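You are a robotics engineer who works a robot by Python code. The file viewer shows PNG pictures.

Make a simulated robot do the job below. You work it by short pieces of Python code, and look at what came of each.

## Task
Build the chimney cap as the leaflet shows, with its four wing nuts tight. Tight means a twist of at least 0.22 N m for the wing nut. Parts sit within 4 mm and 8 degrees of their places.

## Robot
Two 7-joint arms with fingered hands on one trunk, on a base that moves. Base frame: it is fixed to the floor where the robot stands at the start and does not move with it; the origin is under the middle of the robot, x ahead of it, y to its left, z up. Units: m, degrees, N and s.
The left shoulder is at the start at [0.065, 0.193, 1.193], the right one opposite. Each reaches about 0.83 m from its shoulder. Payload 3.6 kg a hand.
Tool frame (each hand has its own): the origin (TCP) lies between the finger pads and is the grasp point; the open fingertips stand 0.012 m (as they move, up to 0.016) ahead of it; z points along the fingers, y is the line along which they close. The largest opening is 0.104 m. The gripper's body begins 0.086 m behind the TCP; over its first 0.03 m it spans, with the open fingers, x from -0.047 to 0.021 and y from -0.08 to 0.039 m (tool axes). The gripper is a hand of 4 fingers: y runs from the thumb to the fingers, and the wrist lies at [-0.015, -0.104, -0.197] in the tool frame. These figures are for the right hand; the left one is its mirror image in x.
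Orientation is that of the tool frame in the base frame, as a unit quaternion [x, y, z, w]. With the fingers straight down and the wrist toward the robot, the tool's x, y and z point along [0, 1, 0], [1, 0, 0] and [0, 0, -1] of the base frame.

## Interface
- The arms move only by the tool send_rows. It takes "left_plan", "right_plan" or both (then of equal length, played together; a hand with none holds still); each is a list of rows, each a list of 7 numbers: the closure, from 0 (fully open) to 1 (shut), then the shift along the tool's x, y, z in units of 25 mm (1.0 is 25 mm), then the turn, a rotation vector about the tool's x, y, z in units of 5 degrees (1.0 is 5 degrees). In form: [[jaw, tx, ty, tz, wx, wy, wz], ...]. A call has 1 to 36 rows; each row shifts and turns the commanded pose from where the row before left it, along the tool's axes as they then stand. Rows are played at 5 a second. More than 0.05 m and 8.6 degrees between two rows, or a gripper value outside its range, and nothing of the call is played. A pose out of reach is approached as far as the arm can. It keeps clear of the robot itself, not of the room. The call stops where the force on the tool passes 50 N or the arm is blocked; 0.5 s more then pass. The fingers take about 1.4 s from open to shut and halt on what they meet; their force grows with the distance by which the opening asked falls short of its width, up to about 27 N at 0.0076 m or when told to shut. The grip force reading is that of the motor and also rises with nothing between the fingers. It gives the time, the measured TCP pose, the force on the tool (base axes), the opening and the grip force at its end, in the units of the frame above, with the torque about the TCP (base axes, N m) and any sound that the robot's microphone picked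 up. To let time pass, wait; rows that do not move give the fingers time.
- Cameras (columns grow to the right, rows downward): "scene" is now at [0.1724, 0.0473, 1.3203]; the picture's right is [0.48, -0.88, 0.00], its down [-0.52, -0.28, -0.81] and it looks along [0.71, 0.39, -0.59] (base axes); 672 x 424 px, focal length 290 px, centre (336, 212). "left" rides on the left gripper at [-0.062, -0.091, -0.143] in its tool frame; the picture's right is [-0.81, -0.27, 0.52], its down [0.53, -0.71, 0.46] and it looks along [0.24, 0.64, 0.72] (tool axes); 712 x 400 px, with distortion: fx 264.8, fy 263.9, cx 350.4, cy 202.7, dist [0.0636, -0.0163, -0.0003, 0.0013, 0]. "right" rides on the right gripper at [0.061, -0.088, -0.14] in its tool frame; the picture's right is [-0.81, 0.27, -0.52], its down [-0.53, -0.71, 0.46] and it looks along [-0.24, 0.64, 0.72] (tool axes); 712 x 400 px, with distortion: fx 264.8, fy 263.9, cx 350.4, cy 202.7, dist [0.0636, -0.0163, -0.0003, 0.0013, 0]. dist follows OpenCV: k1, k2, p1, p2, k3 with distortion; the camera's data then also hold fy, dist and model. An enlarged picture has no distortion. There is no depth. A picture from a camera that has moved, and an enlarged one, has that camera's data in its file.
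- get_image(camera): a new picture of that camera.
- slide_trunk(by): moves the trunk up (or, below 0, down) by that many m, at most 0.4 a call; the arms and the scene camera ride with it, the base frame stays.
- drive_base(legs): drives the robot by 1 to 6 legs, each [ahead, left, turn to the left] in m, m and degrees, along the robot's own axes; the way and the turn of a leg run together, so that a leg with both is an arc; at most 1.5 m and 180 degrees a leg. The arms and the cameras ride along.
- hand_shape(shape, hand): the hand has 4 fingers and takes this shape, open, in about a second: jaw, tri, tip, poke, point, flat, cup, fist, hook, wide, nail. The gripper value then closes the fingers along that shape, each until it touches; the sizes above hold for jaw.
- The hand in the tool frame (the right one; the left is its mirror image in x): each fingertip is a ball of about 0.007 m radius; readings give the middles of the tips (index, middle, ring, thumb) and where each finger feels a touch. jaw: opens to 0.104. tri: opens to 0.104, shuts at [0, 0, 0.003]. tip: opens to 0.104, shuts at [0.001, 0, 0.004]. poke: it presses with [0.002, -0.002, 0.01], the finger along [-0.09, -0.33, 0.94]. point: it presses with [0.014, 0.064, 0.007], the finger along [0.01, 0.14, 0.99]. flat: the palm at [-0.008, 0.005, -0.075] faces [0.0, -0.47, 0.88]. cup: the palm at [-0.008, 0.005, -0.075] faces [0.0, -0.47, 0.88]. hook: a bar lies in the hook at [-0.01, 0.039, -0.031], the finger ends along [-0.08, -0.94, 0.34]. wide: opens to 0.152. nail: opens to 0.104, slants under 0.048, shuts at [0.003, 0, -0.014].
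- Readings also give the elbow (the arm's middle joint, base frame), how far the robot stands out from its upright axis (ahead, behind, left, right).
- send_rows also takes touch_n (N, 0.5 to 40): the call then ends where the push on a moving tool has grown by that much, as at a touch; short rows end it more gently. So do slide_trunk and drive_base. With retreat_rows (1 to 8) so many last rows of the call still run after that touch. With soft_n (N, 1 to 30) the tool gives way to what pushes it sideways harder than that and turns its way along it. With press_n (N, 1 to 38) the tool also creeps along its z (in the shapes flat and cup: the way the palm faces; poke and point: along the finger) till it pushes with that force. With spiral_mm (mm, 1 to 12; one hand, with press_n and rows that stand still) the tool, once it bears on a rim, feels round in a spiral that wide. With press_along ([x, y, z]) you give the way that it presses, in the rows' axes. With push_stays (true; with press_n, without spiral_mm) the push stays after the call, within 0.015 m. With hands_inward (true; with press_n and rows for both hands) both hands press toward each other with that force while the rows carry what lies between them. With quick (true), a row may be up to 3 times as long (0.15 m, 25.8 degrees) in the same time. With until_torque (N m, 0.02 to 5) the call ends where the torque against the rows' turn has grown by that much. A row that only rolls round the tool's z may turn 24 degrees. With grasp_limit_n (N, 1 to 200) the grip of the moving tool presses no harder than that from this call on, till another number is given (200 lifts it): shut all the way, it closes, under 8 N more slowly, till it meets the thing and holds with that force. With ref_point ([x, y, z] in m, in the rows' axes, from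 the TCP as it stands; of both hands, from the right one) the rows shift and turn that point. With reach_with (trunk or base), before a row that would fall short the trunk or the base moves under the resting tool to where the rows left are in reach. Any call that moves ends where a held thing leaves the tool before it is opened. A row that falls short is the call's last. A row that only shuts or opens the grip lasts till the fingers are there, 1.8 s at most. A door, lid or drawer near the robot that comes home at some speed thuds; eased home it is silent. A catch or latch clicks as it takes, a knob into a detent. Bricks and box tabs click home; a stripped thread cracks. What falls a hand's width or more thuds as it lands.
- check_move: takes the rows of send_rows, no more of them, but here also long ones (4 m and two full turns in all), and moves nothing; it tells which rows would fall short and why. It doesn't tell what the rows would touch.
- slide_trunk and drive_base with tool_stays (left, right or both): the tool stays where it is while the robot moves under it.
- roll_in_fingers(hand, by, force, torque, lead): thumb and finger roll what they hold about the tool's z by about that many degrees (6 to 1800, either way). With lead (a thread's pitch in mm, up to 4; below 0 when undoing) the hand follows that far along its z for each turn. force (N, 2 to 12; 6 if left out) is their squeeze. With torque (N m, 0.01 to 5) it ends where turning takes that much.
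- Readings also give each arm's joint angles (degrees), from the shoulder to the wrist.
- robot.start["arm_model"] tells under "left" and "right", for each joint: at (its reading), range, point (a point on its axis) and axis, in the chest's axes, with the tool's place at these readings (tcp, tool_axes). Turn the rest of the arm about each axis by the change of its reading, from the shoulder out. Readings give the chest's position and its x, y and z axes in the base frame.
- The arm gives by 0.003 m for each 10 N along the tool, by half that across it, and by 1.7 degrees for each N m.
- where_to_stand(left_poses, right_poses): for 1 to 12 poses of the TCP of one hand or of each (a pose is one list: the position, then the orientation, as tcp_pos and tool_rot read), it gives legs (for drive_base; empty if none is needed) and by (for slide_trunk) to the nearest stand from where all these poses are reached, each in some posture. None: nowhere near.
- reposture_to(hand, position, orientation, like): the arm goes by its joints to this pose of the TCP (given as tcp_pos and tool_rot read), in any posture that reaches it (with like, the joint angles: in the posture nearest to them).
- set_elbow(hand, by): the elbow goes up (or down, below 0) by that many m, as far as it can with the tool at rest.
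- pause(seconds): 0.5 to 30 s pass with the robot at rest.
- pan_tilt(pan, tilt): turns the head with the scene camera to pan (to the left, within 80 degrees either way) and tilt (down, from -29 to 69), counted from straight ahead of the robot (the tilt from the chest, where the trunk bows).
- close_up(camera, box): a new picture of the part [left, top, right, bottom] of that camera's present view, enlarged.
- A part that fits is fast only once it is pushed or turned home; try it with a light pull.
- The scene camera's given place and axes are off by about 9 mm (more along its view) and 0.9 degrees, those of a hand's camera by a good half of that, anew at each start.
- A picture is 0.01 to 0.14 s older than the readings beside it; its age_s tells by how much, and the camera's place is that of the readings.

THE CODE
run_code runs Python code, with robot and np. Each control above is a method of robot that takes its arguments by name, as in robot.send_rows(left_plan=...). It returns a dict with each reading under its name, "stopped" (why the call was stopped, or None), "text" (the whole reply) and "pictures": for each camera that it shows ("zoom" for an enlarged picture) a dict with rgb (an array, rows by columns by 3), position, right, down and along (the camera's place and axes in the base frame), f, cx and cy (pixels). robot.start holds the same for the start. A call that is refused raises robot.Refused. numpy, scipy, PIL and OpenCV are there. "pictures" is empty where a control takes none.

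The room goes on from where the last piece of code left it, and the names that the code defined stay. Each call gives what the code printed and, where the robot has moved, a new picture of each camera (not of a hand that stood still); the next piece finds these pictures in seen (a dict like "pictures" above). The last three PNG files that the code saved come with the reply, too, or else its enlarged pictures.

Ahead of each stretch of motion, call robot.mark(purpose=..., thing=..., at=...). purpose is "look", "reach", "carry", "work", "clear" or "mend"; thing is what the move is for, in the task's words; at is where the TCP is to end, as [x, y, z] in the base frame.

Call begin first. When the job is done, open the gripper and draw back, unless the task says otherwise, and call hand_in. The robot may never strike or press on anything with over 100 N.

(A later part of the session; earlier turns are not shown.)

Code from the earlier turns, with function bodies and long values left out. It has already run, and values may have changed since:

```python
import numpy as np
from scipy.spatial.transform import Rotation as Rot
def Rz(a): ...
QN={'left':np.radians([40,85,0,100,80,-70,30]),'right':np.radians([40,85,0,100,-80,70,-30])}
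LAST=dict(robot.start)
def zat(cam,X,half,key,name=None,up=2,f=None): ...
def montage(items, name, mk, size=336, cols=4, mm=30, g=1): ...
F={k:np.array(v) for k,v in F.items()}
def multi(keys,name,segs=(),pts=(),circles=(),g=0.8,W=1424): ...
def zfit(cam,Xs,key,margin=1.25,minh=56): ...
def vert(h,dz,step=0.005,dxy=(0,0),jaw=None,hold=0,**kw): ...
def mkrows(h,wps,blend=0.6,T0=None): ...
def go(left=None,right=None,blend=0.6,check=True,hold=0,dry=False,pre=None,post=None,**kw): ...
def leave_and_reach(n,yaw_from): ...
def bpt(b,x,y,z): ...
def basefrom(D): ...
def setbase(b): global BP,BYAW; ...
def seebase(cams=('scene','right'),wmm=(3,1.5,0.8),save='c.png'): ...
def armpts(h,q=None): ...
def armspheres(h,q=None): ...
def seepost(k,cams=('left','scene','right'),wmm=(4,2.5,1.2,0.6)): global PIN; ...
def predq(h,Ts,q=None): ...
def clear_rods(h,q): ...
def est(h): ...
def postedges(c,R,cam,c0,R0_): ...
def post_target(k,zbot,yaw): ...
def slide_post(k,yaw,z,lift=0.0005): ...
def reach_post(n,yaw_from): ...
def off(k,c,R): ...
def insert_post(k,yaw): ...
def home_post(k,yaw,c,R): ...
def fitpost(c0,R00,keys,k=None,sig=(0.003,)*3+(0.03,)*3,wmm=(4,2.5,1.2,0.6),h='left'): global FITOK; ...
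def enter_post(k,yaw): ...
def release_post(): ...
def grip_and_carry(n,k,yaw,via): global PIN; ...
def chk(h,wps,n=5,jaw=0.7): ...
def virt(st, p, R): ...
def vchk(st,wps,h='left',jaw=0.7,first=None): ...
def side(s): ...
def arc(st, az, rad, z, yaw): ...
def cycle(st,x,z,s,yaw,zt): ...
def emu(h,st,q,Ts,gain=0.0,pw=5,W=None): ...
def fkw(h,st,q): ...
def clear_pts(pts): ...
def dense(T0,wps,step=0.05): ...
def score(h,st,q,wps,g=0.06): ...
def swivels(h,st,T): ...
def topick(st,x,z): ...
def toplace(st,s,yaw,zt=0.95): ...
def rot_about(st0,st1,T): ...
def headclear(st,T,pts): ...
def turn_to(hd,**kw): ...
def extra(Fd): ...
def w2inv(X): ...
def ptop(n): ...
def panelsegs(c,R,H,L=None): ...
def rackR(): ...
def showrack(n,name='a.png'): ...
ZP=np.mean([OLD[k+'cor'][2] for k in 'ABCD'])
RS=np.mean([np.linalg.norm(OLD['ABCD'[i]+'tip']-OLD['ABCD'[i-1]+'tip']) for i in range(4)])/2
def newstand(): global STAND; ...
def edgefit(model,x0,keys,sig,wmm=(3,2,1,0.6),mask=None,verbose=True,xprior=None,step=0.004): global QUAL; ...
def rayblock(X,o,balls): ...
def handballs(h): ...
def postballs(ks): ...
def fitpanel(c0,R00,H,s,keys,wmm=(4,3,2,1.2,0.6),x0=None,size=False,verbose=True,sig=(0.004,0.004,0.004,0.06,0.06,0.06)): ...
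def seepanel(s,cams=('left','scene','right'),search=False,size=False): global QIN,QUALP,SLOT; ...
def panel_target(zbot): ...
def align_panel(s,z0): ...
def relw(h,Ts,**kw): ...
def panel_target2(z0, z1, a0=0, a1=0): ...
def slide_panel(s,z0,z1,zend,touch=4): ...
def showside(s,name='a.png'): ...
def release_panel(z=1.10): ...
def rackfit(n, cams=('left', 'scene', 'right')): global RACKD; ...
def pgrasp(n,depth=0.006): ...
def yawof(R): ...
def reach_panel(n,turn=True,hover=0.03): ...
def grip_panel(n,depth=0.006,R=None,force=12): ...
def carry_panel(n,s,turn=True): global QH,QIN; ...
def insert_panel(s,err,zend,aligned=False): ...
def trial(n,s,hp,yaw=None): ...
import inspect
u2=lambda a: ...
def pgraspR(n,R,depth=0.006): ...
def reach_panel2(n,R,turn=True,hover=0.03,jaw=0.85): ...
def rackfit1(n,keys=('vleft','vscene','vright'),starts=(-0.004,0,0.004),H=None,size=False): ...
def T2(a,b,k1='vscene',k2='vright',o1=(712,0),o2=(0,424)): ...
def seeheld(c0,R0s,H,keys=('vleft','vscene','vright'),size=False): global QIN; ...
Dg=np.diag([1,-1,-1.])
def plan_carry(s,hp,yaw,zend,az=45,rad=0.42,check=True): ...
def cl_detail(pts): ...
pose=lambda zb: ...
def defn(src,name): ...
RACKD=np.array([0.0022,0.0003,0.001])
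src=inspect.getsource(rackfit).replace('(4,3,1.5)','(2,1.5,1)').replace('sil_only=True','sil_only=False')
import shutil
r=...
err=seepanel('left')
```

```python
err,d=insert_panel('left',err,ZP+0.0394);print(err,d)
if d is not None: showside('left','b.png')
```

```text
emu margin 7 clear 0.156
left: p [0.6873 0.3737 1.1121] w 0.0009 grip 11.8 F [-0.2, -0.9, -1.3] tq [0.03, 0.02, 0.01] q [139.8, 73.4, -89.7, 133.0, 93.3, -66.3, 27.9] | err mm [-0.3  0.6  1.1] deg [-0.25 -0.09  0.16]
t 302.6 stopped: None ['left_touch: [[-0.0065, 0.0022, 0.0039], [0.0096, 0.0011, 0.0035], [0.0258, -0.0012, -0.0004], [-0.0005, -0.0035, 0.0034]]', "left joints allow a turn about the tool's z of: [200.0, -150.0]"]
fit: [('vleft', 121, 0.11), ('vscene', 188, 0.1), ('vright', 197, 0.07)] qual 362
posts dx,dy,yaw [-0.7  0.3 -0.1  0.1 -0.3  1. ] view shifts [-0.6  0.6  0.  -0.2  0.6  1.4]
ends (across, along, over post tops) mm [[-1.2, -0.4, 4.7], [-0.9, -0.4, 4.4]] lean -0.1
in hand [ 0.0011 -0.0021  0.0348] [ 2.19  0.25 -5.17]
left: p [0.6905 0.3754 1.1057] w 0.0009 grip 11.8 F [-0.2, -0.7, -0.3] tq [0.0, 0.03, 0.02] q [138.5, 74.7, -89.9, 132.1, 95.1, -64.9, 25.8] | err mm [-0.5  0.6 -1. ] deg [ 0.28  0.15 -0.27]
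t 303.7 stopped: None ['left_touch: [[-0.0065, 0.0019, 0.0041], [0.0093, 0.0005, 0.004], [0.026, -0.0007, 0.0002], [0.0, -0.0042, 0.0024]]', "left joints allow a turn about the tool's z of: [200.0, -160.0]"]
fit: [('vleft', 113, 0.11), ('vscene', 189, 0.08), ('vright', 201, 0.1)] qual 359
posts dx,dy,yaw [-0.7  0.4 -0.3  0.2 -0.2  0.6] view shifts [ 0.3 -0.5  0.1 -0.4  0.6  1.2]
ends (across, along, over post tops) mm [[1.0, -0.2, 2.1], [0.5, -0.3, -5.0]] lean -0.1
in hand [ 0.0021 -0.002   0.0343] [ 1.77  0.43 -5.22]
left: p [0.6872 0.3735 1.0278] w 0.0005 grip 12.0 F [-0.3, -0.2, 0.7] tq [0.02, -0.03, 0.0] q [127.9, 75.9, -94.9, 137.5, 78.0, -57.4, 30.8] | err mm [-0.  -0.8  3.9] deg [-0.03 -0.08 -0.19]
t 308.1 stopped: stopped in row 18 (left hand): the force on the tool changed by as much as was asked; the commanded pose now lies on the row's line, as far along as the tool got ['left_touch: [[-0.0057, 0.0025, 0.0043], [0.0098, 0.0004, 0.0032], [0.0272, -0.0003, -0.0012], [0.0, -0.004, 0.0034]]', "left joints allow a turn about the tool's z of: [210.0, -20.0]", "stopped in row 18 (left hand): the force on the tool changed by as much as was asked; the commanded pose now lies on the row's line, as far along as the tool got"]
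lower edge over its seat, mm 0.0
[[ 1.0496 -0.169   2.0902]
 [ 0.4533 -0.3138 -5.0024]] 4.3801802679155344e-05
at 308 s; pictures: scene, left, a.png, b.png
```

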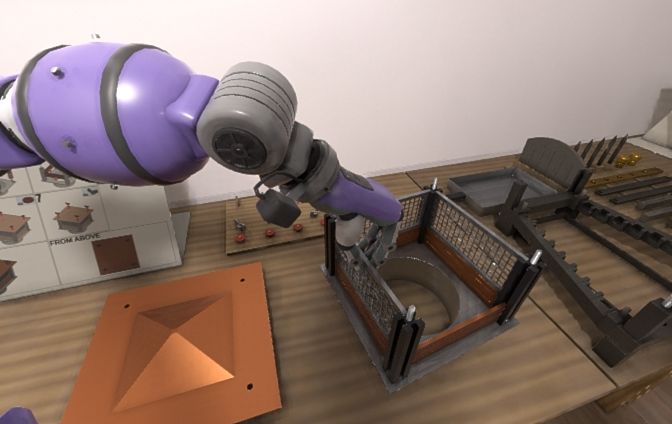

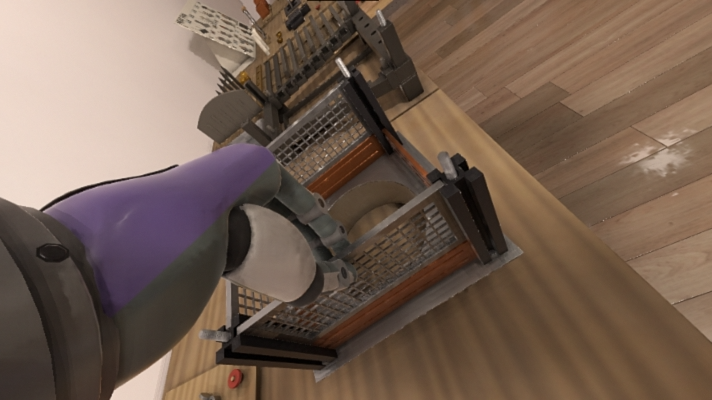

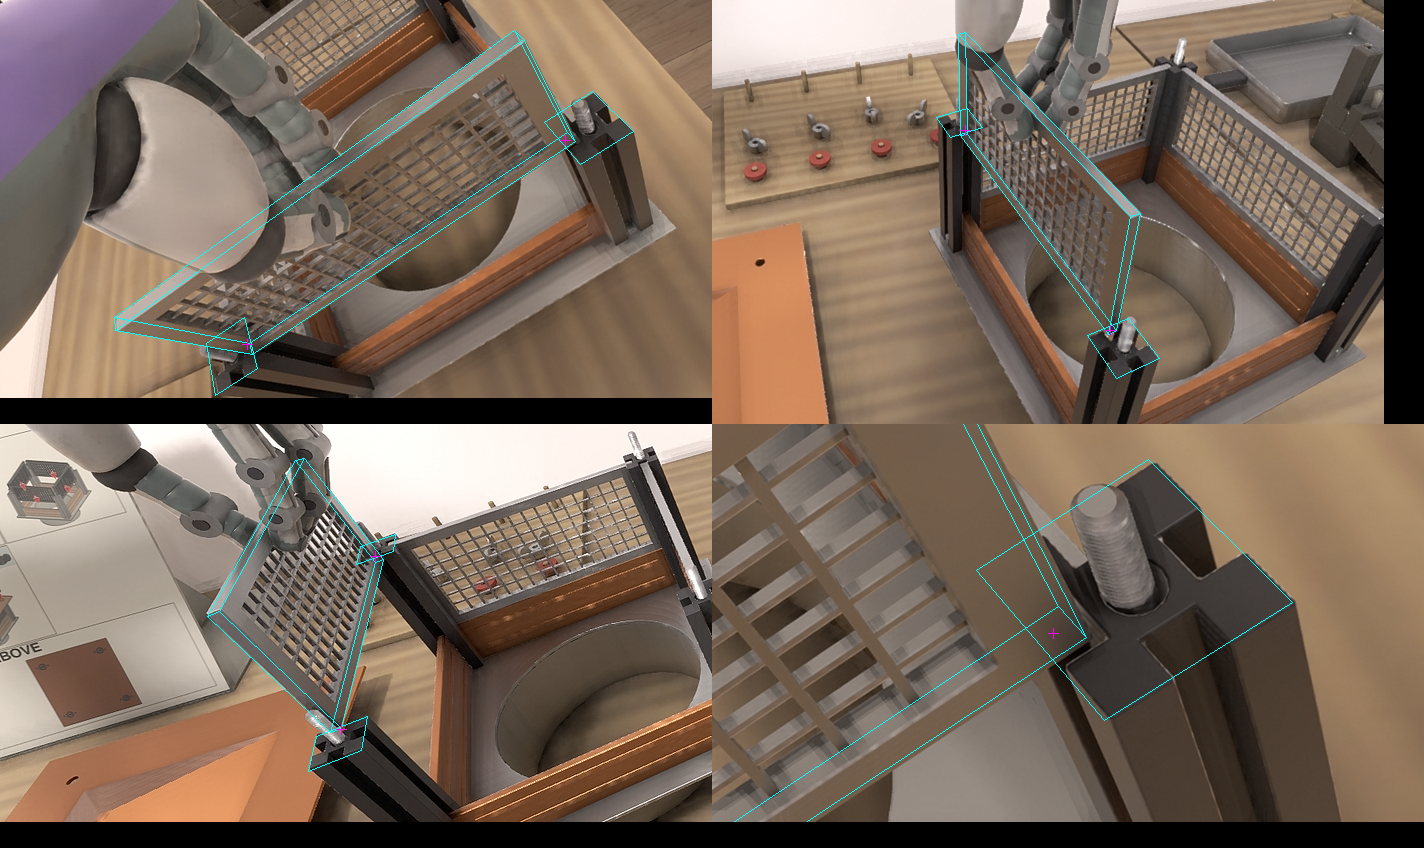

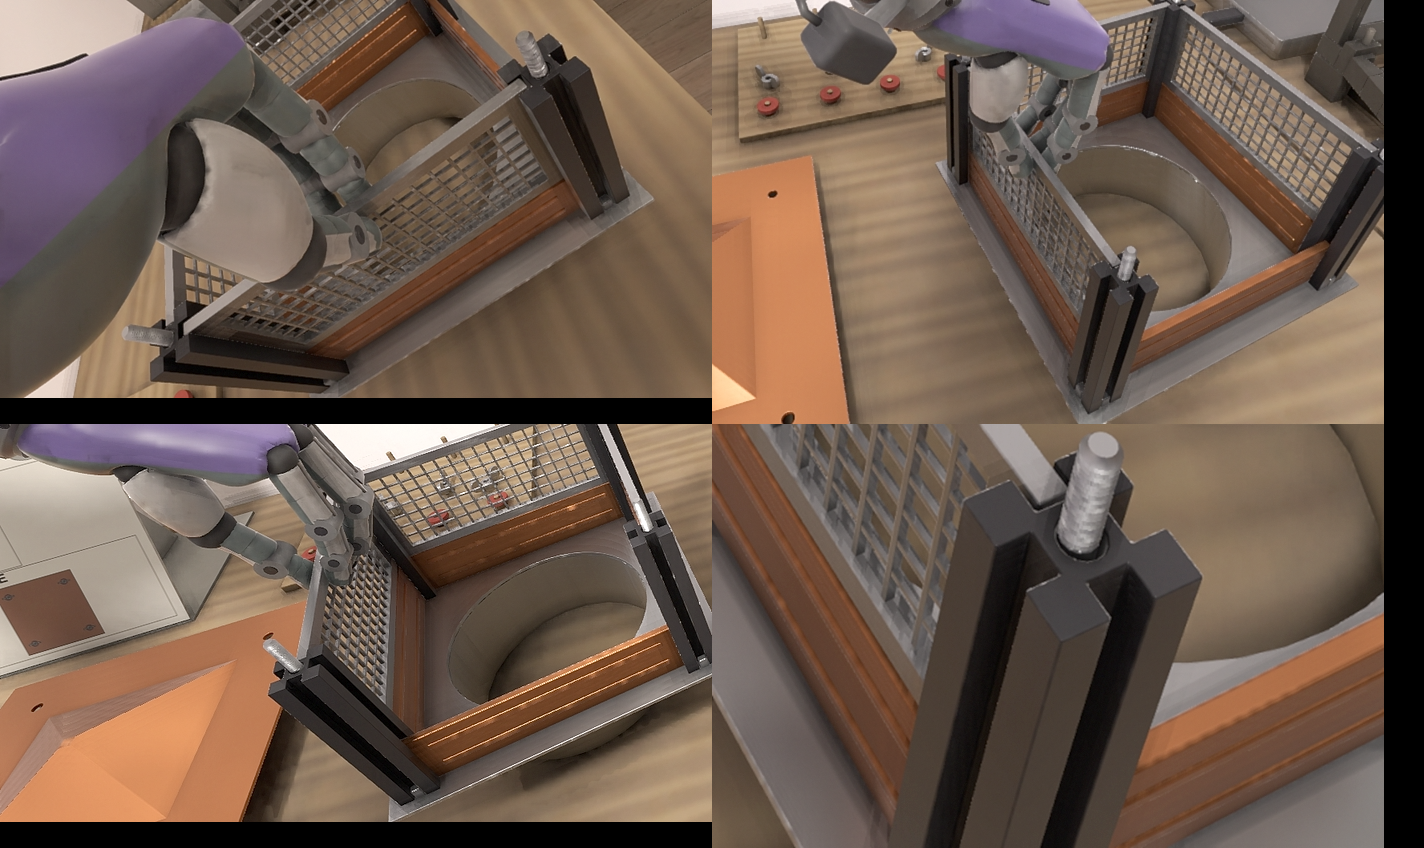

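```python
HP=-56.4
RACKD=np.array([0.0018,0.0,0.001])
r=release_panel()
if r and not r['stopped']:
    r=reach_panel('m4',hover=0.025)
    trial('m4','front',HP)
```

```text
left: p [0.6874 0.373  1.1017] w 0.0195 grip 0.1 F [0.0, 0.0, 0.0] tq [0.0, 0.04, 0.01] q [135.0, 73.6, -86.4, 133.6, 91.6, -66.6, 27.9] | err mm [1.  0.  1.7] deg [-0.13 -0.02 -0.  ]
t 310.7 stopped: None ["left joints allow a turn about the tool's z of: [200.0, -150.0]"]
stand (0.2994, 0.5844, 6.3) stopped None t 313.5
left: p [0.8577 1.1823 0.9562] w 0.0195 grip 0.1 F [0.4, 0.1, -0.2] tq [0.0, -0.01, -0.01] q [110.4, 58.7, -87.0, 41.9, 105.4, -52.6, -27.2] | err mm [ 0.5  1.6 -0.2] deg [-0.    0.16 -0.03]
t 317.5 stopped: None ["left joints allow a turn about the tool's z of: [10.0, -100.0]"]
fit: [('vleft', 42, 0.26), ('vscene', 59, 0.51), ('vright', 64, 0.48)] qual 34
rack reads off by mm [ 2.6 -1.3  1. ]
m4 front -56.4 -180 emu 22 28 0.084 [113.  43. -80.  97. 124. -82. -66.] every row is in reach
at 317 s; pictures: scene, right, left, a.png
```

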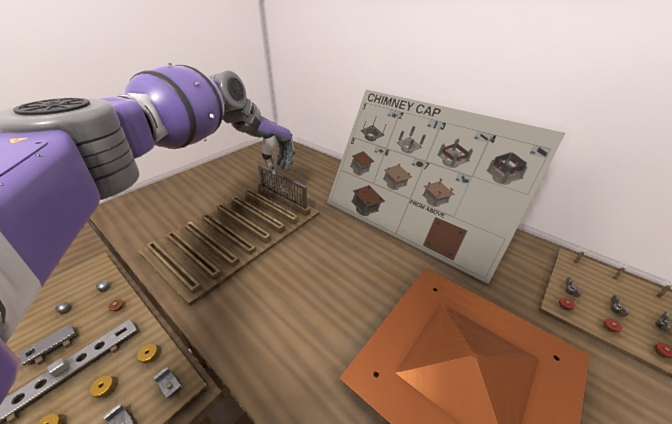

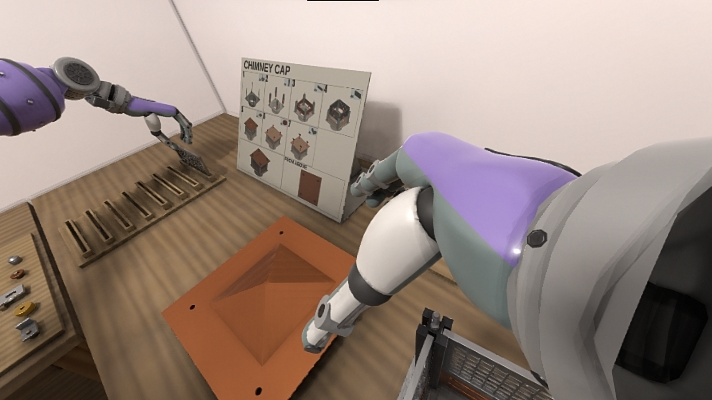

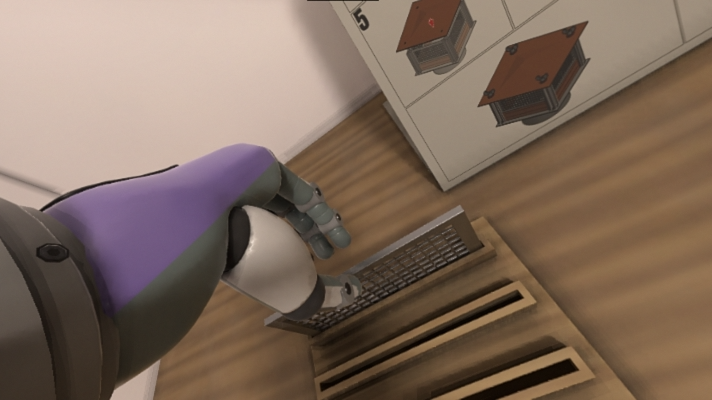

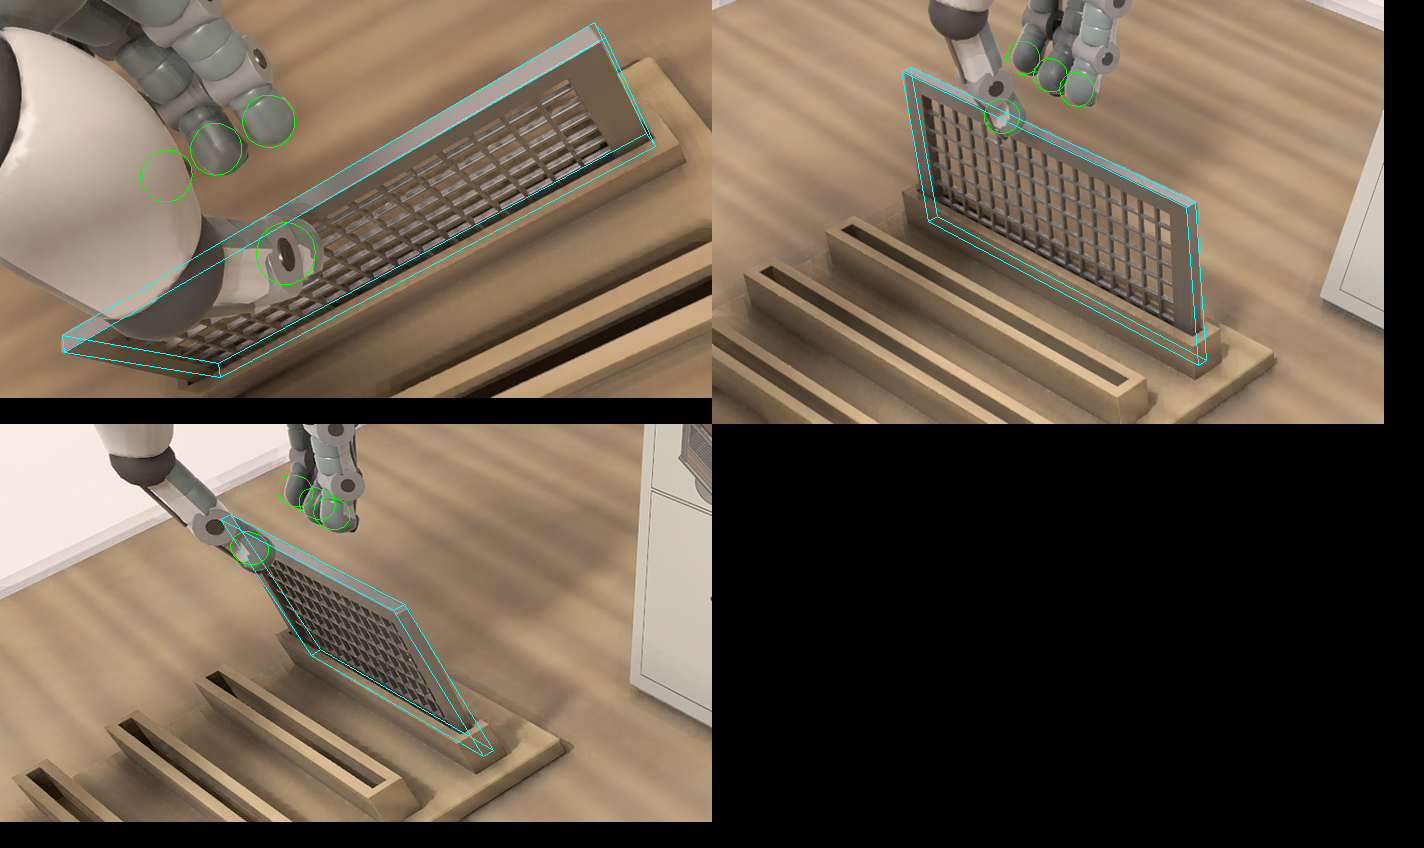

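```python
ok=grip_panel('m4',depth=0.0045);print(ok)
if ok:
    r=carry_panel('m4','front')
    if r is not None and not r['stopped']:
        setbase(np.array([0.7028,0.2810,8.3]));seebase(wmm=(2.5,1.5,0.8),save='b.png'); err=seepanel('front',search=1)
```

```text
left: p [0.8568 1.1774 0.9334] w 0.0 grip 12.4 F [-0.6, 0.6, 0.4] tq [-0.06, 0.0, -0.04] q [107.2, 58.7, -86.3, 42.7, 105.8, -50.0, -27.4] | err mm [-1.1 -2.   0.5] deg [-0.    0.32 -0.19]
t 320.2 stopped: None ['left_touch: [[-0.0053, 0.0009, 0.0053], [0.0109, 0.0015, 0.0037], [0.0285, 0.0015, 0.0011], [-0.0007, -0.0055, 0.0036]]', "left joints allow a turn about the tool's z of: [10.0, -100.0]"]
True
left: p [0.7235 0.7143 1.1483] w 0.0 grip 12.3 F [-0.5, 0.1, -1.0] tq [-0.01, 0.02, 0.03] q [129.2, 39.3, -80.3, 89.5, 135.6, -90.5, -61.3] | err mm [ 2.4  2.1 -2.1] deg [-0.05 -0.31  0.35]
t 326.1 stopped: None ['left_touch: [[-0.0078, 0.0014, 0.0041], [0.0108, 0.001, 0.0041], [0.0276, 0.0008, 0.0006], [0.0002, -0.0047, 0.004]]', "left joints allow a turn about the tool's z of: [100.0, -250.0]"]
stand (0.2968, 0.5858, -56.7) stopped None t 329.1
fit: [('bscene', 110, 0.44), ('bright', 177, 0.24)] qual 97
base [0.7018 0.2806 8.2024] moved mm [-1.  -0.4] deg -0.1
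[(257, [6.3, -0.8, 0.1], [1.5, -2.3, 0.6]), (254, [0.9, -1.1, 1.4], [0.5, 2.1, -1.4]), (248, [3.9, -0.9, 1.6], [0.5, -0.3, -1.3]), (241, [2.8, -1.1, 0.4], [2.1, -7.6, -0.2]), (239, [-0.3, -1.0, 0.3], [0.6, 5.4, -0.2])]
fit: [('vleft', 109, 0.12), ('vscene', 194, 0.22), ('vright', 199, 0.21)] qual 271
posts dx,dy,yaw [-0.5  0.3 -0.3 -0.1  0.7  0.4] view shifts [-1.8 -0.7  0.  -0.5 -0.1 -0.1]
ends (across, along, over post tops) mm [[4.4, 5.9, 40.1], [6.3, 5.9, 36.7]] lean 2.3
in hand [ 0.0021 -0.0091  0.0364] [ 4.12 -0.74 -5.74]
at 329 s; pictures: scene, right, left, b.png, a.png
```

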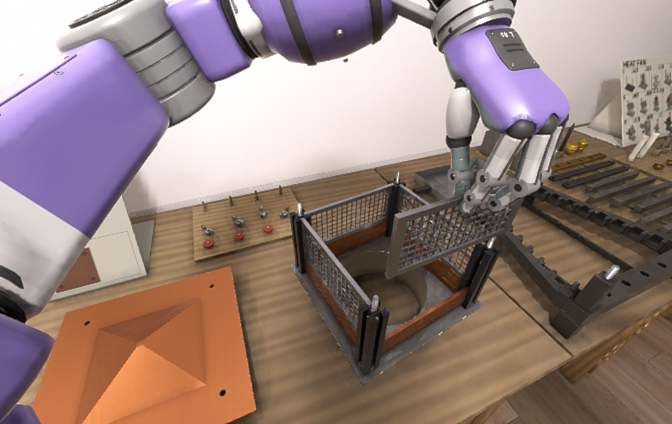

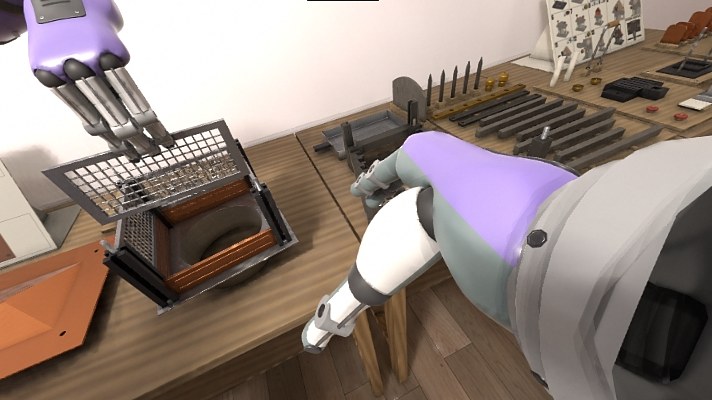

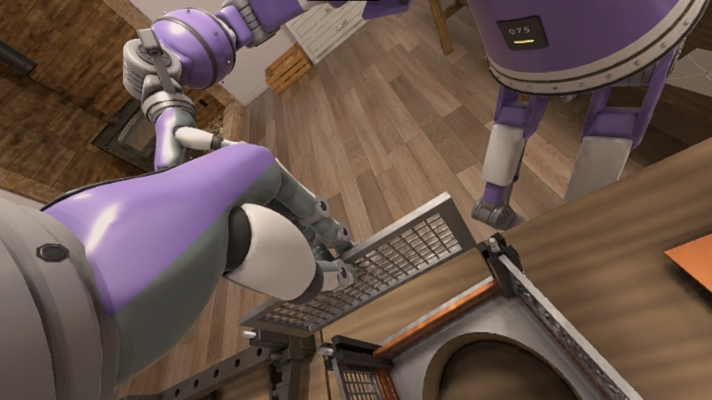

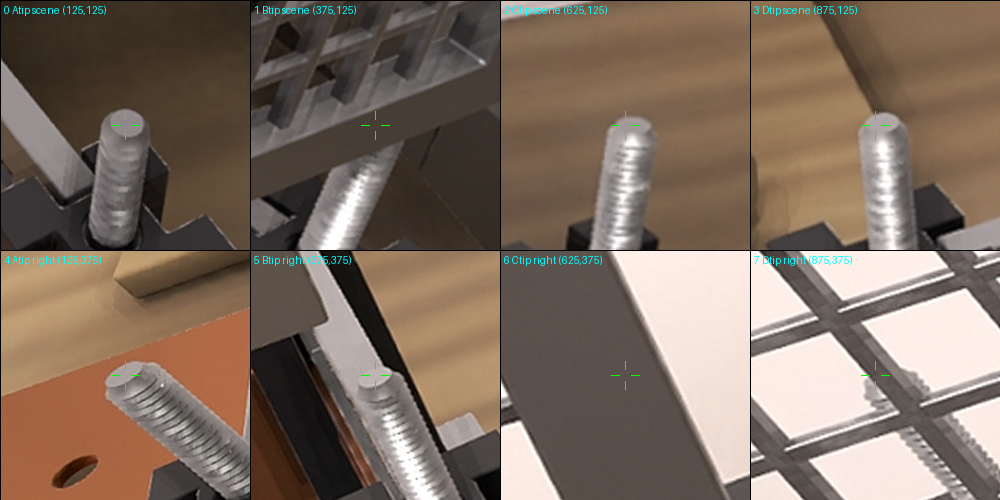

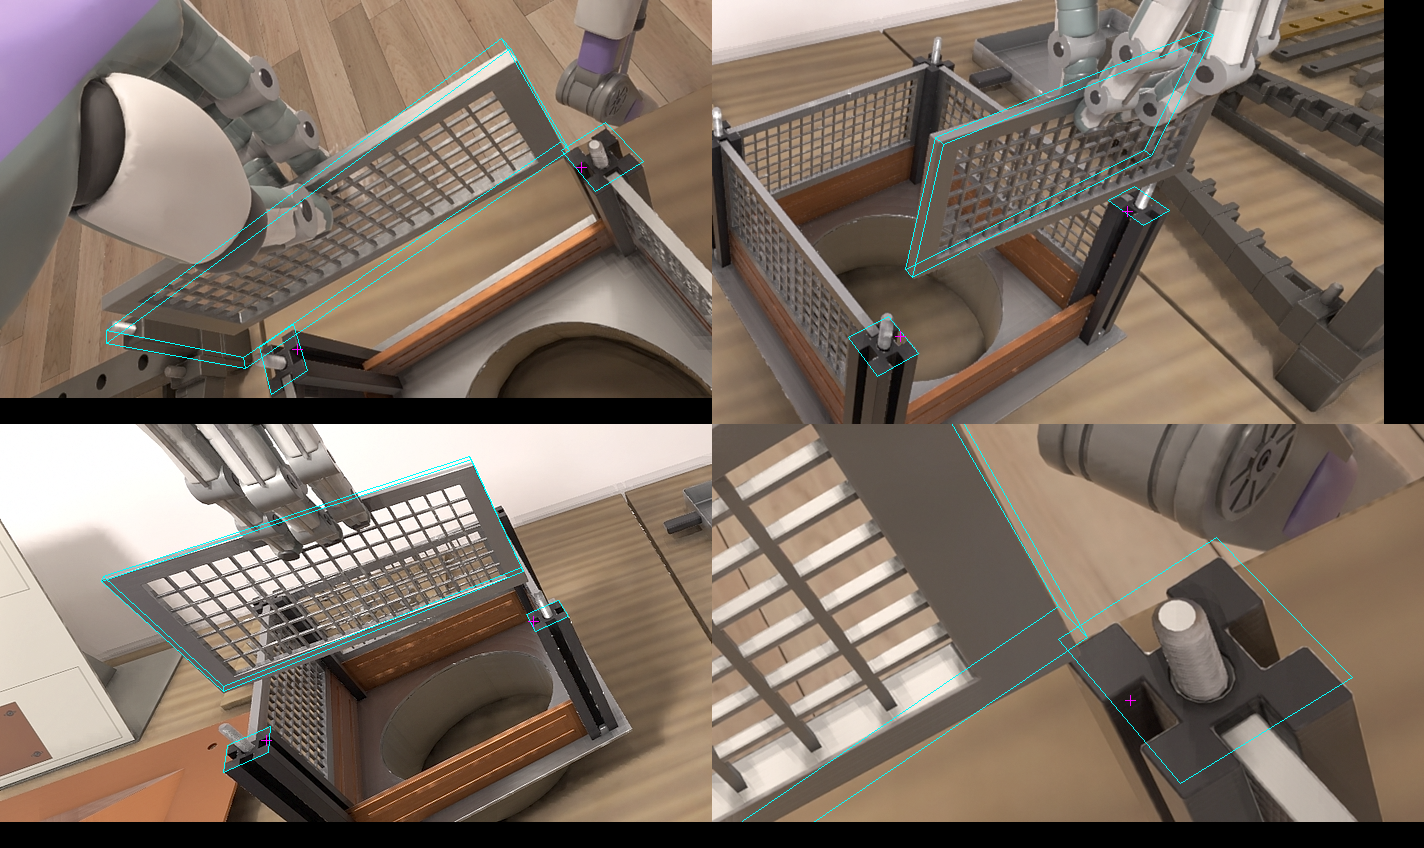

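```python
QIN=(np.array([0.002,-0.003,0.035]),Rot.from_rotvec(np.radians([2.0,0.5,1.0])).as_matrix()@Dg)
err=seepanel('front',search=1)
```

```text
[(421, [-1.6, -0.7, -0.5], [0.5, 0.4, 1.1]), (415, [-1.7, -0.6, -0.5], [0.5, 0.4, 1.1]), (365, [-1.9, -0.5, -0.3], [0.5, 0.5, 1.1]), (352, [0.8, -0.7, -0.4], [0.7, -3.2, 1.1]), (351, [0.6, -0.6, -0.5], [0.4, 4.1, 1.1])]
fit: [('vleft', 135, 0.05), ('vscene', 209, 0.12), ('vright', 234, 0.13)] qual 421
posts dx,dy,yaw [-0.6  0.3 -0.2 -0.3  0.7  0.4] view shifts [-1.9 -0.9 -0.  -0.3 -0.1 -0.2]
ends (across, along, over post tops) mm [[3.6, 6.5, 40.2], [-11.5, 5.8, 38.7]] lean -0.2
in hand [ 0.0026 -0.0013  0.0355] [ 1.66 -0.07 -0.12]
at 329 s; pictures: a.png
```

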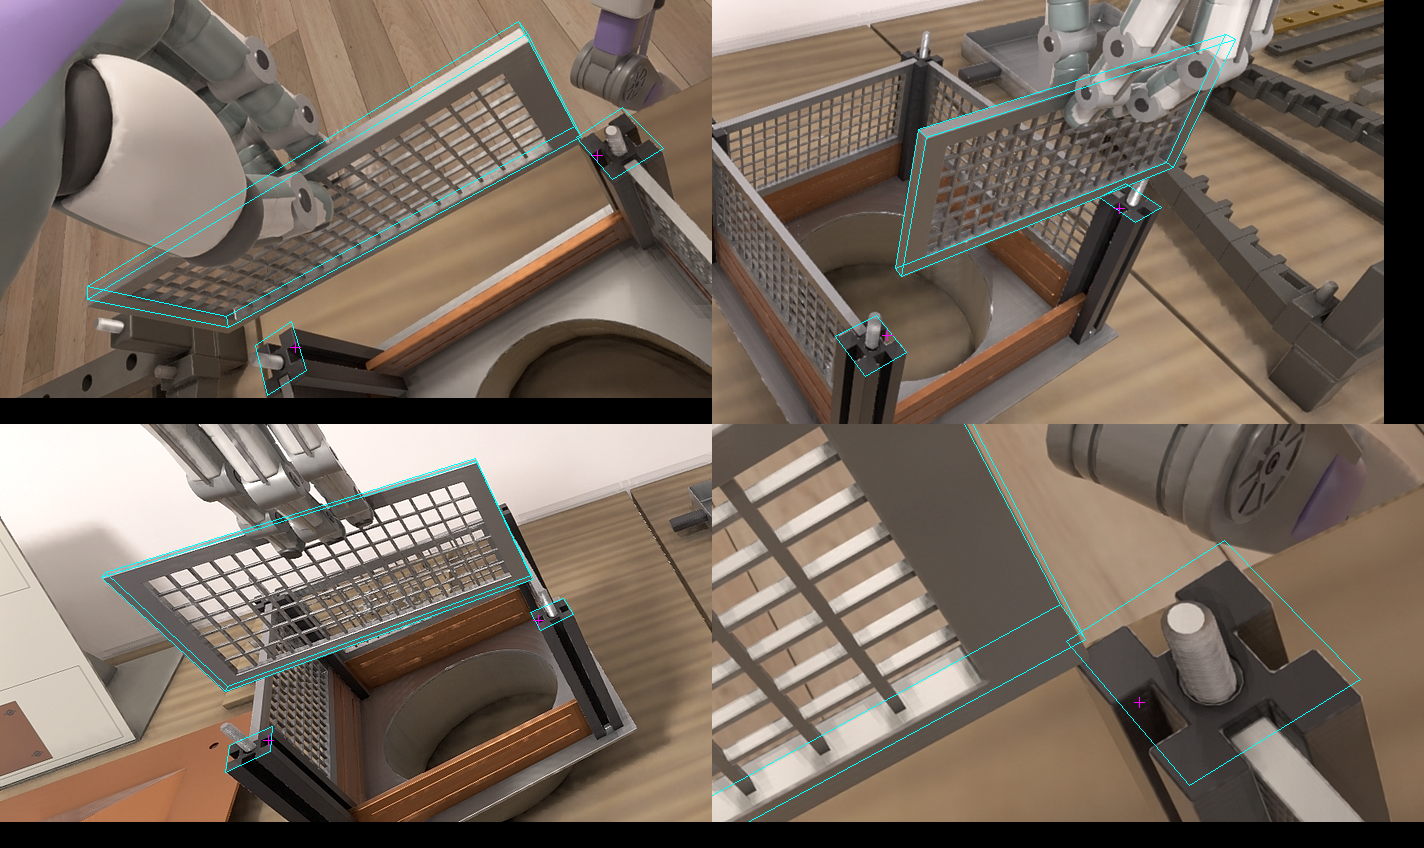

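```python
QMIN=340
err,d=insert_panel('front',err,ZP+0.0394);print(err,d)
if d is not None: showside('front','b.png')
```

```text
emu margin 29 clear 0.089
left: p [0.6065 0.2707 1.1113] w 0.0 grip 12.3 F [-0.3, -0.1, -1.0] tq [0.0, -0.03, 0.01] q [125.5, 44.0, -81.0, 96.5, 131.6, -83.9, -58.2] | err mm [-0.1  0.5 -1.1] deg [-0.14  0.13  0.26]
t 330.5 stopped: None ['left_touch: [[-0.0084, 0.0015, 0.0043], [0.0102, 0.0005, 0.0045], [0.0272, 0.0005, 0.0011], [-0.0005, -0.0051, 0.0031]]', "left joints allow a turn about the tool's z of: [120.0, -250.0]"]
fit: [('vleft', 103, 0.09), ('vscene', 199, 0.11), ('vright', 219, 0.09)] qual 382
posts dx,dy,yaw [-0.4  0.3 -0.4  0.   0.9  0.4] view shifts [ 0.6 -1.  -0.7 -0.4 -0.2  0.2]
ends (across, along, over post tops) mm [[-0.2, 1.2, 4.3], [0.0, 1.2, 4.9]] lean -0.1
in hand [ 0.004  -0.0025  0.0348] [ 1.74  0.04 -0.06]
left: p [0.6054 0.2742 1.0286] w 0.0 grip 12.0 F [-0.2, -1.0, 1.1] tq [0.0, 0.0, -0.02] q [117.0, 46.1, -85.1, 100.8, 125.3, -76.3, -62.5] | err mm [-0.1  2.8  4.2] deg [ 0.18 -0.18  0.1 ]
t 335.3 stopped: stopped in row 20 (left hand): the force on the tool changed by as much as was asked; the commanded pose now lies on the row's line, as far along as the tool got ['left_touch: [[-0.0086, 0.0012, 0.0044], [0.0102, 0.0012, 0.0037], [0.027, 0.001, 0.0], [0.0, -0.0055, 0.0042]]', "left joints allow a turn about the tool's z of: [130.0, -240.0]", "stopped in row 20 (left hand): the force on the tool changed by as much as was asked; the commanded pose now lies on the row's line, as far along as the tool got"]
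lower edge over its seat, mm 1.5
[[-0.1736  1.2108  4.2763]
 [ 0.0367  1.2097  4.8814]] 0.0014772946165735323
at 335 s; pictures: scene, left, a.png, b.png
```

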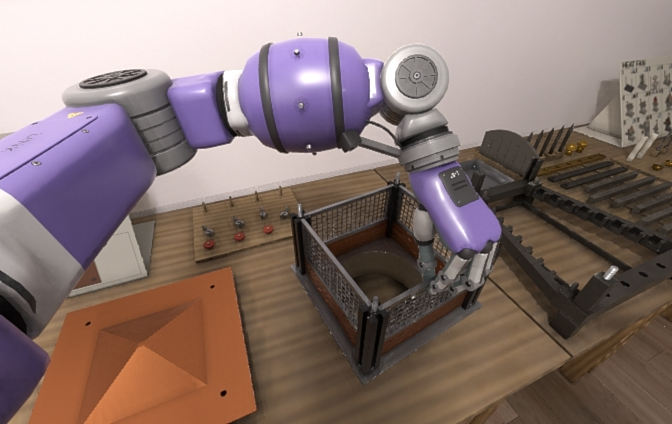

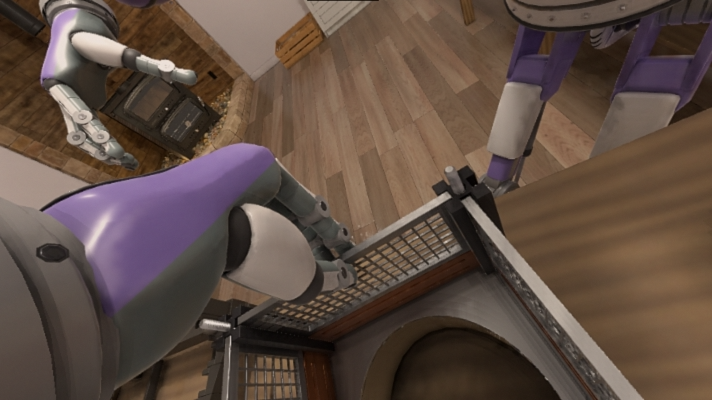

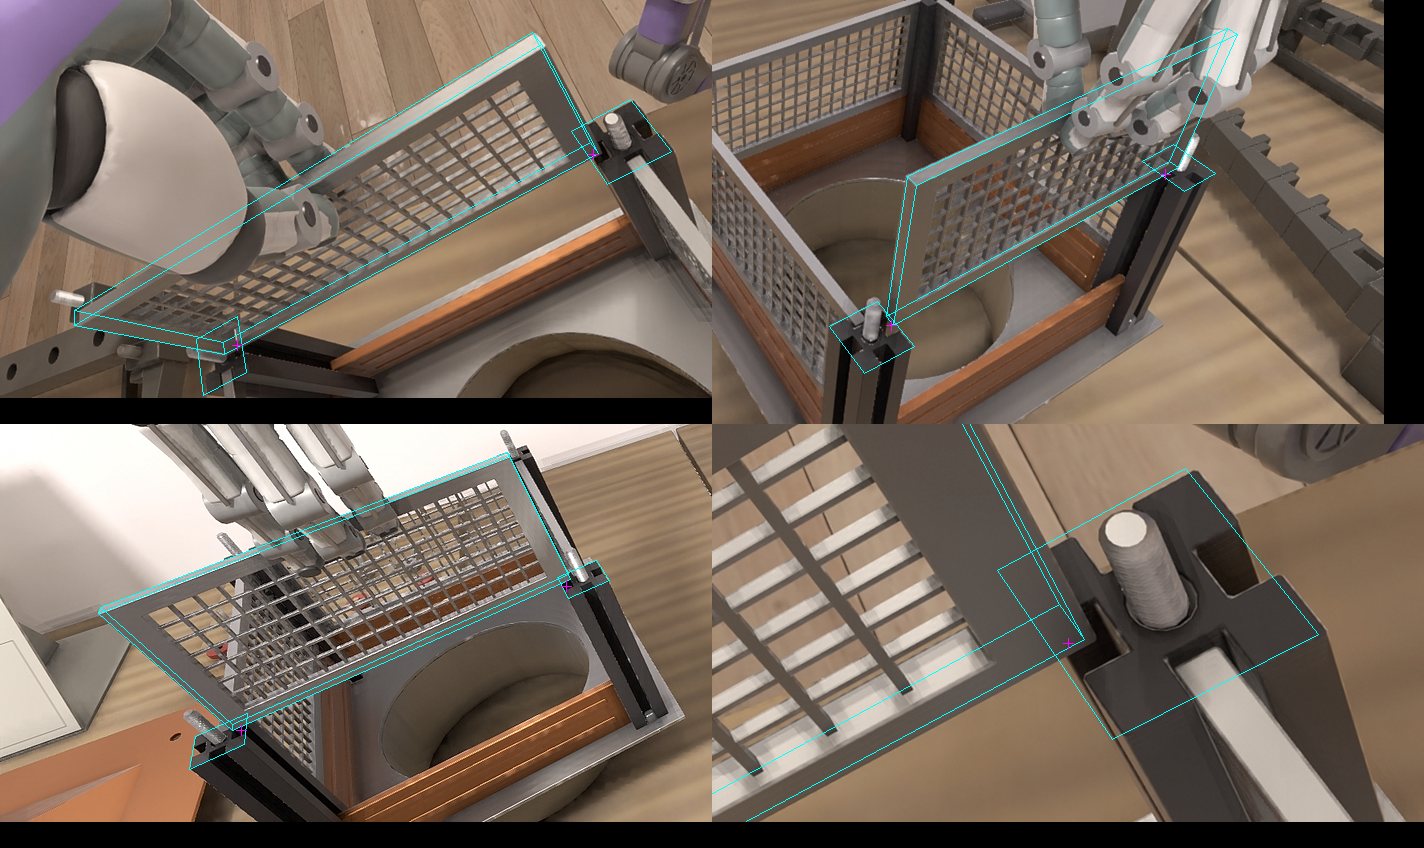

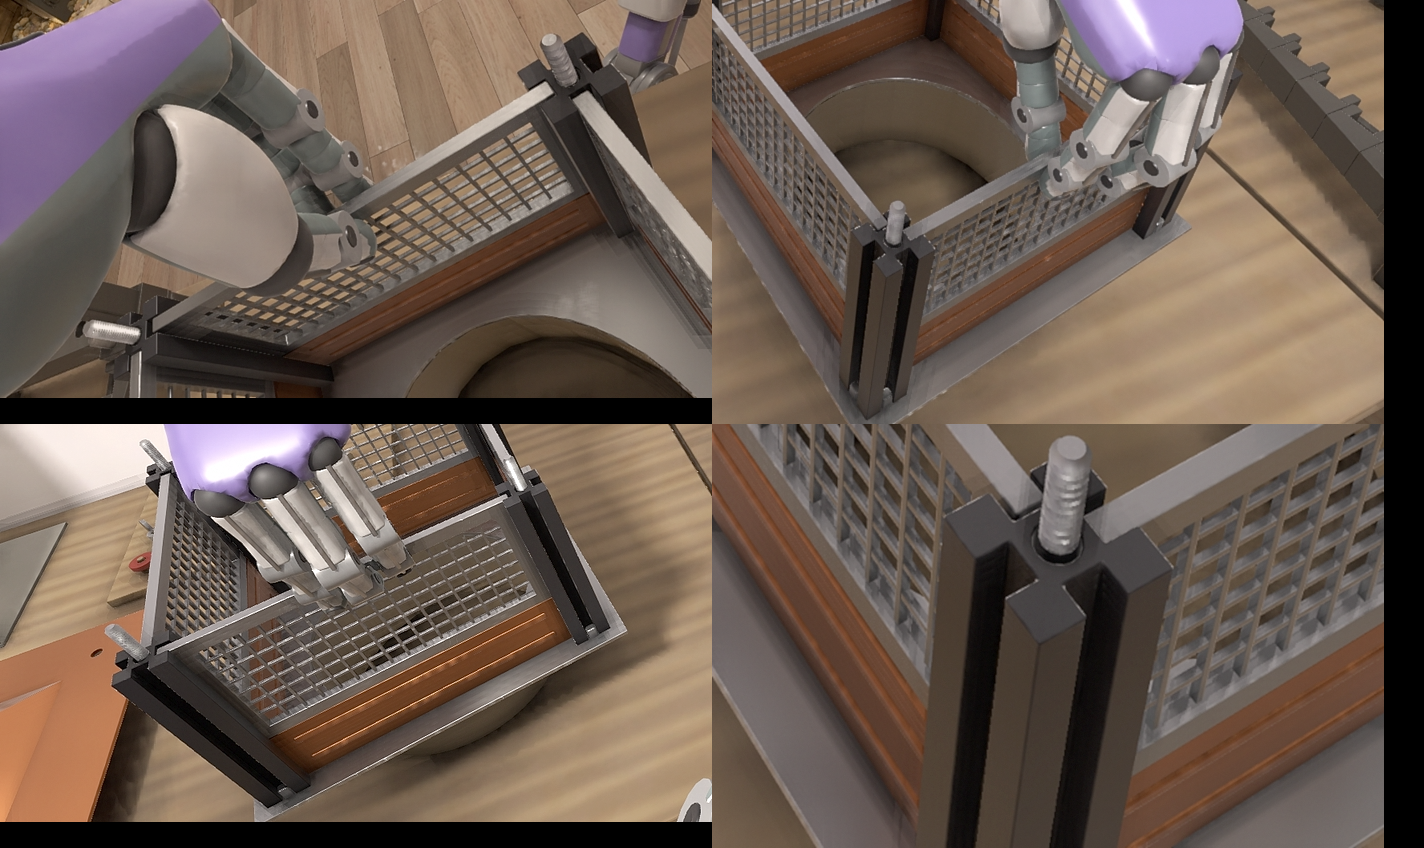

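```python
print([k for k in F.keys()])
print(LAST['text'][-1500:])
hs=[F[k] for k in ('hNL','hNR','hFR','hFL')] if 'hNL' in F else None;print(hs)
RC=np.mean(hs,0)
cor=[RC+Rz(0.7)@[a*0.1325,b*0.1325,z] for a in(-1,1) for b in (-1,1) for z in (0,-0.03)]
zfit('scene',cor,'k1',margin=1.1);zfit('right',[RC+Rz(0.7)@[a*0.1325,-0.1325,z] for a in(-1,1) for z in (0,-0.03)],'k2',margin=1.2)
zfit('right',[RC+Rz(0.7)@[-0.1325,b*0.1325,z] for b in(-1,0.3) for z in (0,-0.03)],'k3',margin=1.2)
zfit('left',[RC+Rz(0.7)@[a*0.1325,-0.1325,z] for a in(-1,-0.5) for z in (0,-0.03)],'k4',margin=1.5)
multi(['k1','k2','k3','k4'],'a.png',g=0.7)
```

```text
['Atip', 'Btip', 'Ctip', 'Dtip', 'Acor', 'Bcor', 'Ccor', 'Dcor', 'w1', 'w2', 'w3', 'w4', 'p1', 'p2', 'p3', 'p4', 'hFR', 'hNR', 't1bNL', 't1bNR', 't1bFR', 't1bFL', 't1bore', 't1tNL', 'oAtip', 'oBtip', 'oCtip', 'oDtip', 'oAcor', 'oBcor', 'oCcor', 'oDcor', 'hNL', 'hFL', 'l1R', 'l2R', 'l3R', 'l4R', 'l1L', 'l2L', 'l3L', 'l4L', 'm1R', 'm2R', 'm3R', 'm4R', 'm1L', 'm2L', 'm3L', 'm4L']
_pos: [0.6054, 0.2742, 1.0286]
left_tool_rot: [0.757, -0.653, -0.01, 0.009]
left_ft_force: [-0.2, -1.0, 1.1]
left_torque: [0.0, 0.0, -0.02]
left_width: 0.0
left_finger_force: 12.0
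left_shape: jaw
left_fingertips: [[-0.0079, 0.0049, 0.0041], [0.0106, 0.0056, 0.0037], [0.0266, 0.0064, -0.0002], [-0.0003, -0.0103, 0.0043]]
left_touch: [[-0.0086, 0.0012, 0.0044], [0.0102, 0.0012, 0.0037], [0.027, 0.001, 0.0], [0.0, -0.0055, 0.0042]]
left_joint angles: [117.0, 46.1, -85.1, 100.8, 125.3, -76.3, -62.5]
left_elbow: [0.7958, 0.5489, 1.1931]
right_tcp_pos: [0.3854, 0.1107, 1.1187]
right_tool_rot: [0.837, 0.41, 0.336, -0.133]
right_ft_force: [-0.4, -0.3, -0.1]
right_torque: [0.0, -0.01, -0.01]
right_width: 0.1038
right_finger_force: 0.0
right_shape: jaw
right_fingertips: [[0.0061, 0.0575, 0.0032], [-0.0112, 0.059, 0.0041], [-0.0283, 0.059, 0.0002], [0.0003, -0.0589, 0.0022]]
right_joint angles: [96.7, 80.6, -57.1, 117.0, -63.0, 51.9, -154.0]
right_elbow: [-0.0387, 0.1975, 1.1801]
left joints allow a turn about the tool's z of: [130.0, -240.0]
trunk travel left (down, up): [-0.422, 0.114]
robot x, y, heading: [0.2968, 0.5858, -56.6]
stands out: [0.55, 0.26, 0.465, 0.565]
chest position: [0.3229, 0.5472, 1.1998]
chest axes: [[0.4898, -0.7511, -0.4426], [0.8377, 0.5462, 0.0], [0.2417, -0.3708, 0.8967]]
head pan, tilt: [35.1, 37.9]
stopped in row 20 (left hand): the force on the tool changed by as much as was asked; the commanded pose now lies on the row's line, as far along as the tool got
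[array([0.642 , 0.7378, 0.8798]), array([0.6445, 0.5479, 0.8796]), array([0.8346, 0.5504, 0.8797]), array([0.8318, 0.7404, 0.8796])]
at 335 s; pictures: a.png
```

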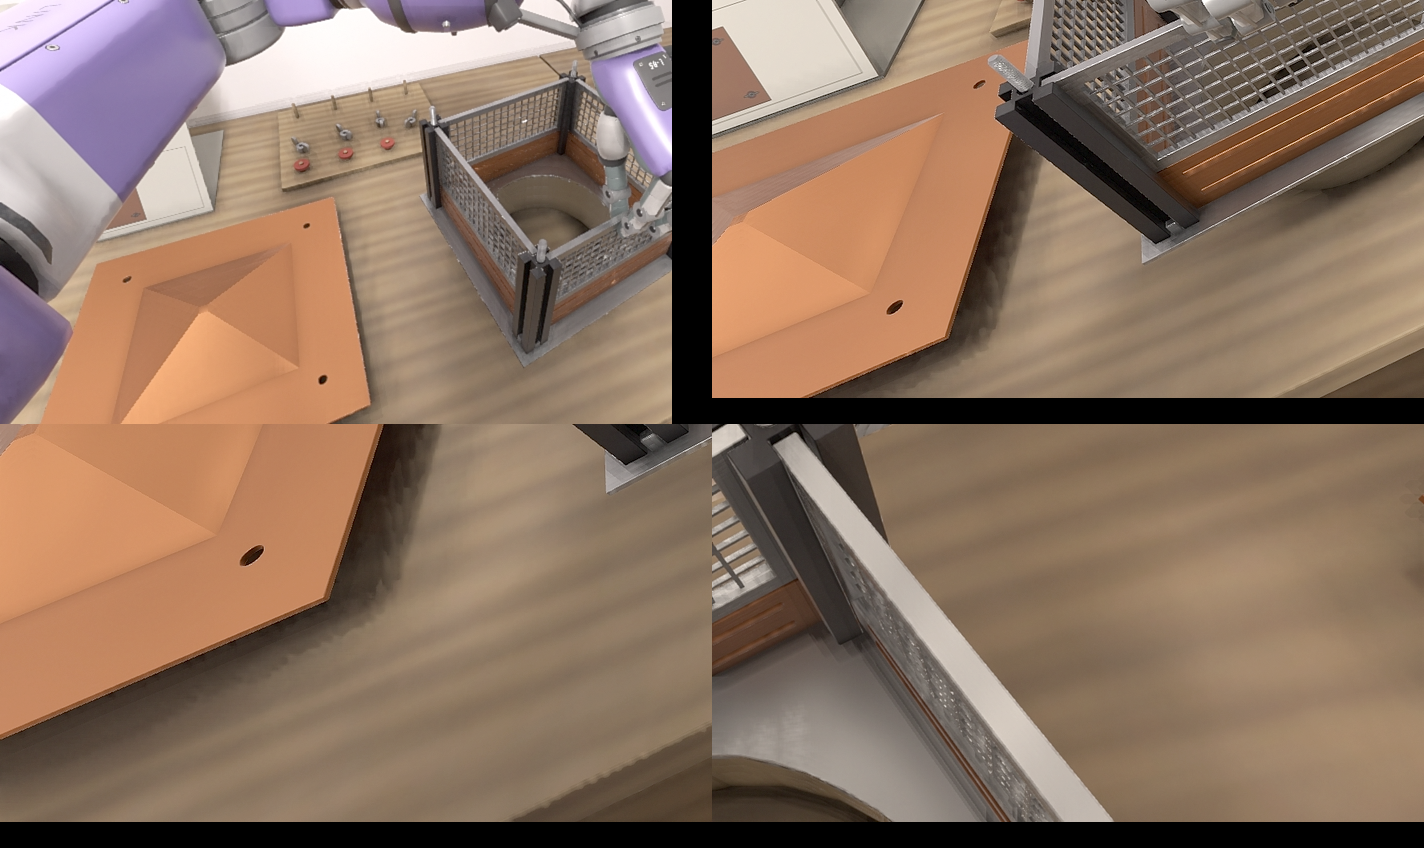

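```python
def roofsegs(c,R,hs=0.1325,t=0.0025,holes=True):
    S=[];cs=[(-1,-1),(1,-1),(1,1),(-1,1)]
    for i in range(4):
        A=np.r_[np.array(cs[i])*hs,0];B=np.r_[np.array(cs[i-1])*hs,0]
        S+=[(c+R@A,c+R@B),(c+R@(A-[0,0,t]),c+R@(B-[0,0,t]))]
        if holes:
            h=np.r_[np.array(cs[i])*RS,0];an=np.linspace(0,2*np.pi,13)
            S+=[(c+R@(h+HOLE*np.array([np.cos(u),np.sin(u),0])),c+R@(h+HOLE*np.array([np.cos(v),np.sin(v),0]))) for u,v in zip(an[:-1],an[1:])]
    return S
HOLE=0.004
zat('scene',F['hNR'],14,'k1');zat('right',F['hNR'],14,'k2');zat('right',RC+Rz(0.7)@[-0.1325,-0.1325,0],14,'k3');zat('scene',RC+Rz(0.7)@[-0.1325,-0.1325,0],14,'k4')
multi(['k1','k2','k3','k4'],'a.png',roofsegs(RC,Rz(0.75)),g=0.7)
print(QN)
```

```text
{'left': array([ 0.6981,  1.4835,  0.    ,  1.7453,  1.3963, -1.2217,  0.5236]), 'right': array([ 0.6981,  1.4835,  0.    ,  1.7453, -1.3963,  1.2217, -2.618 ])}
at 335 s; pictures: a.png
```

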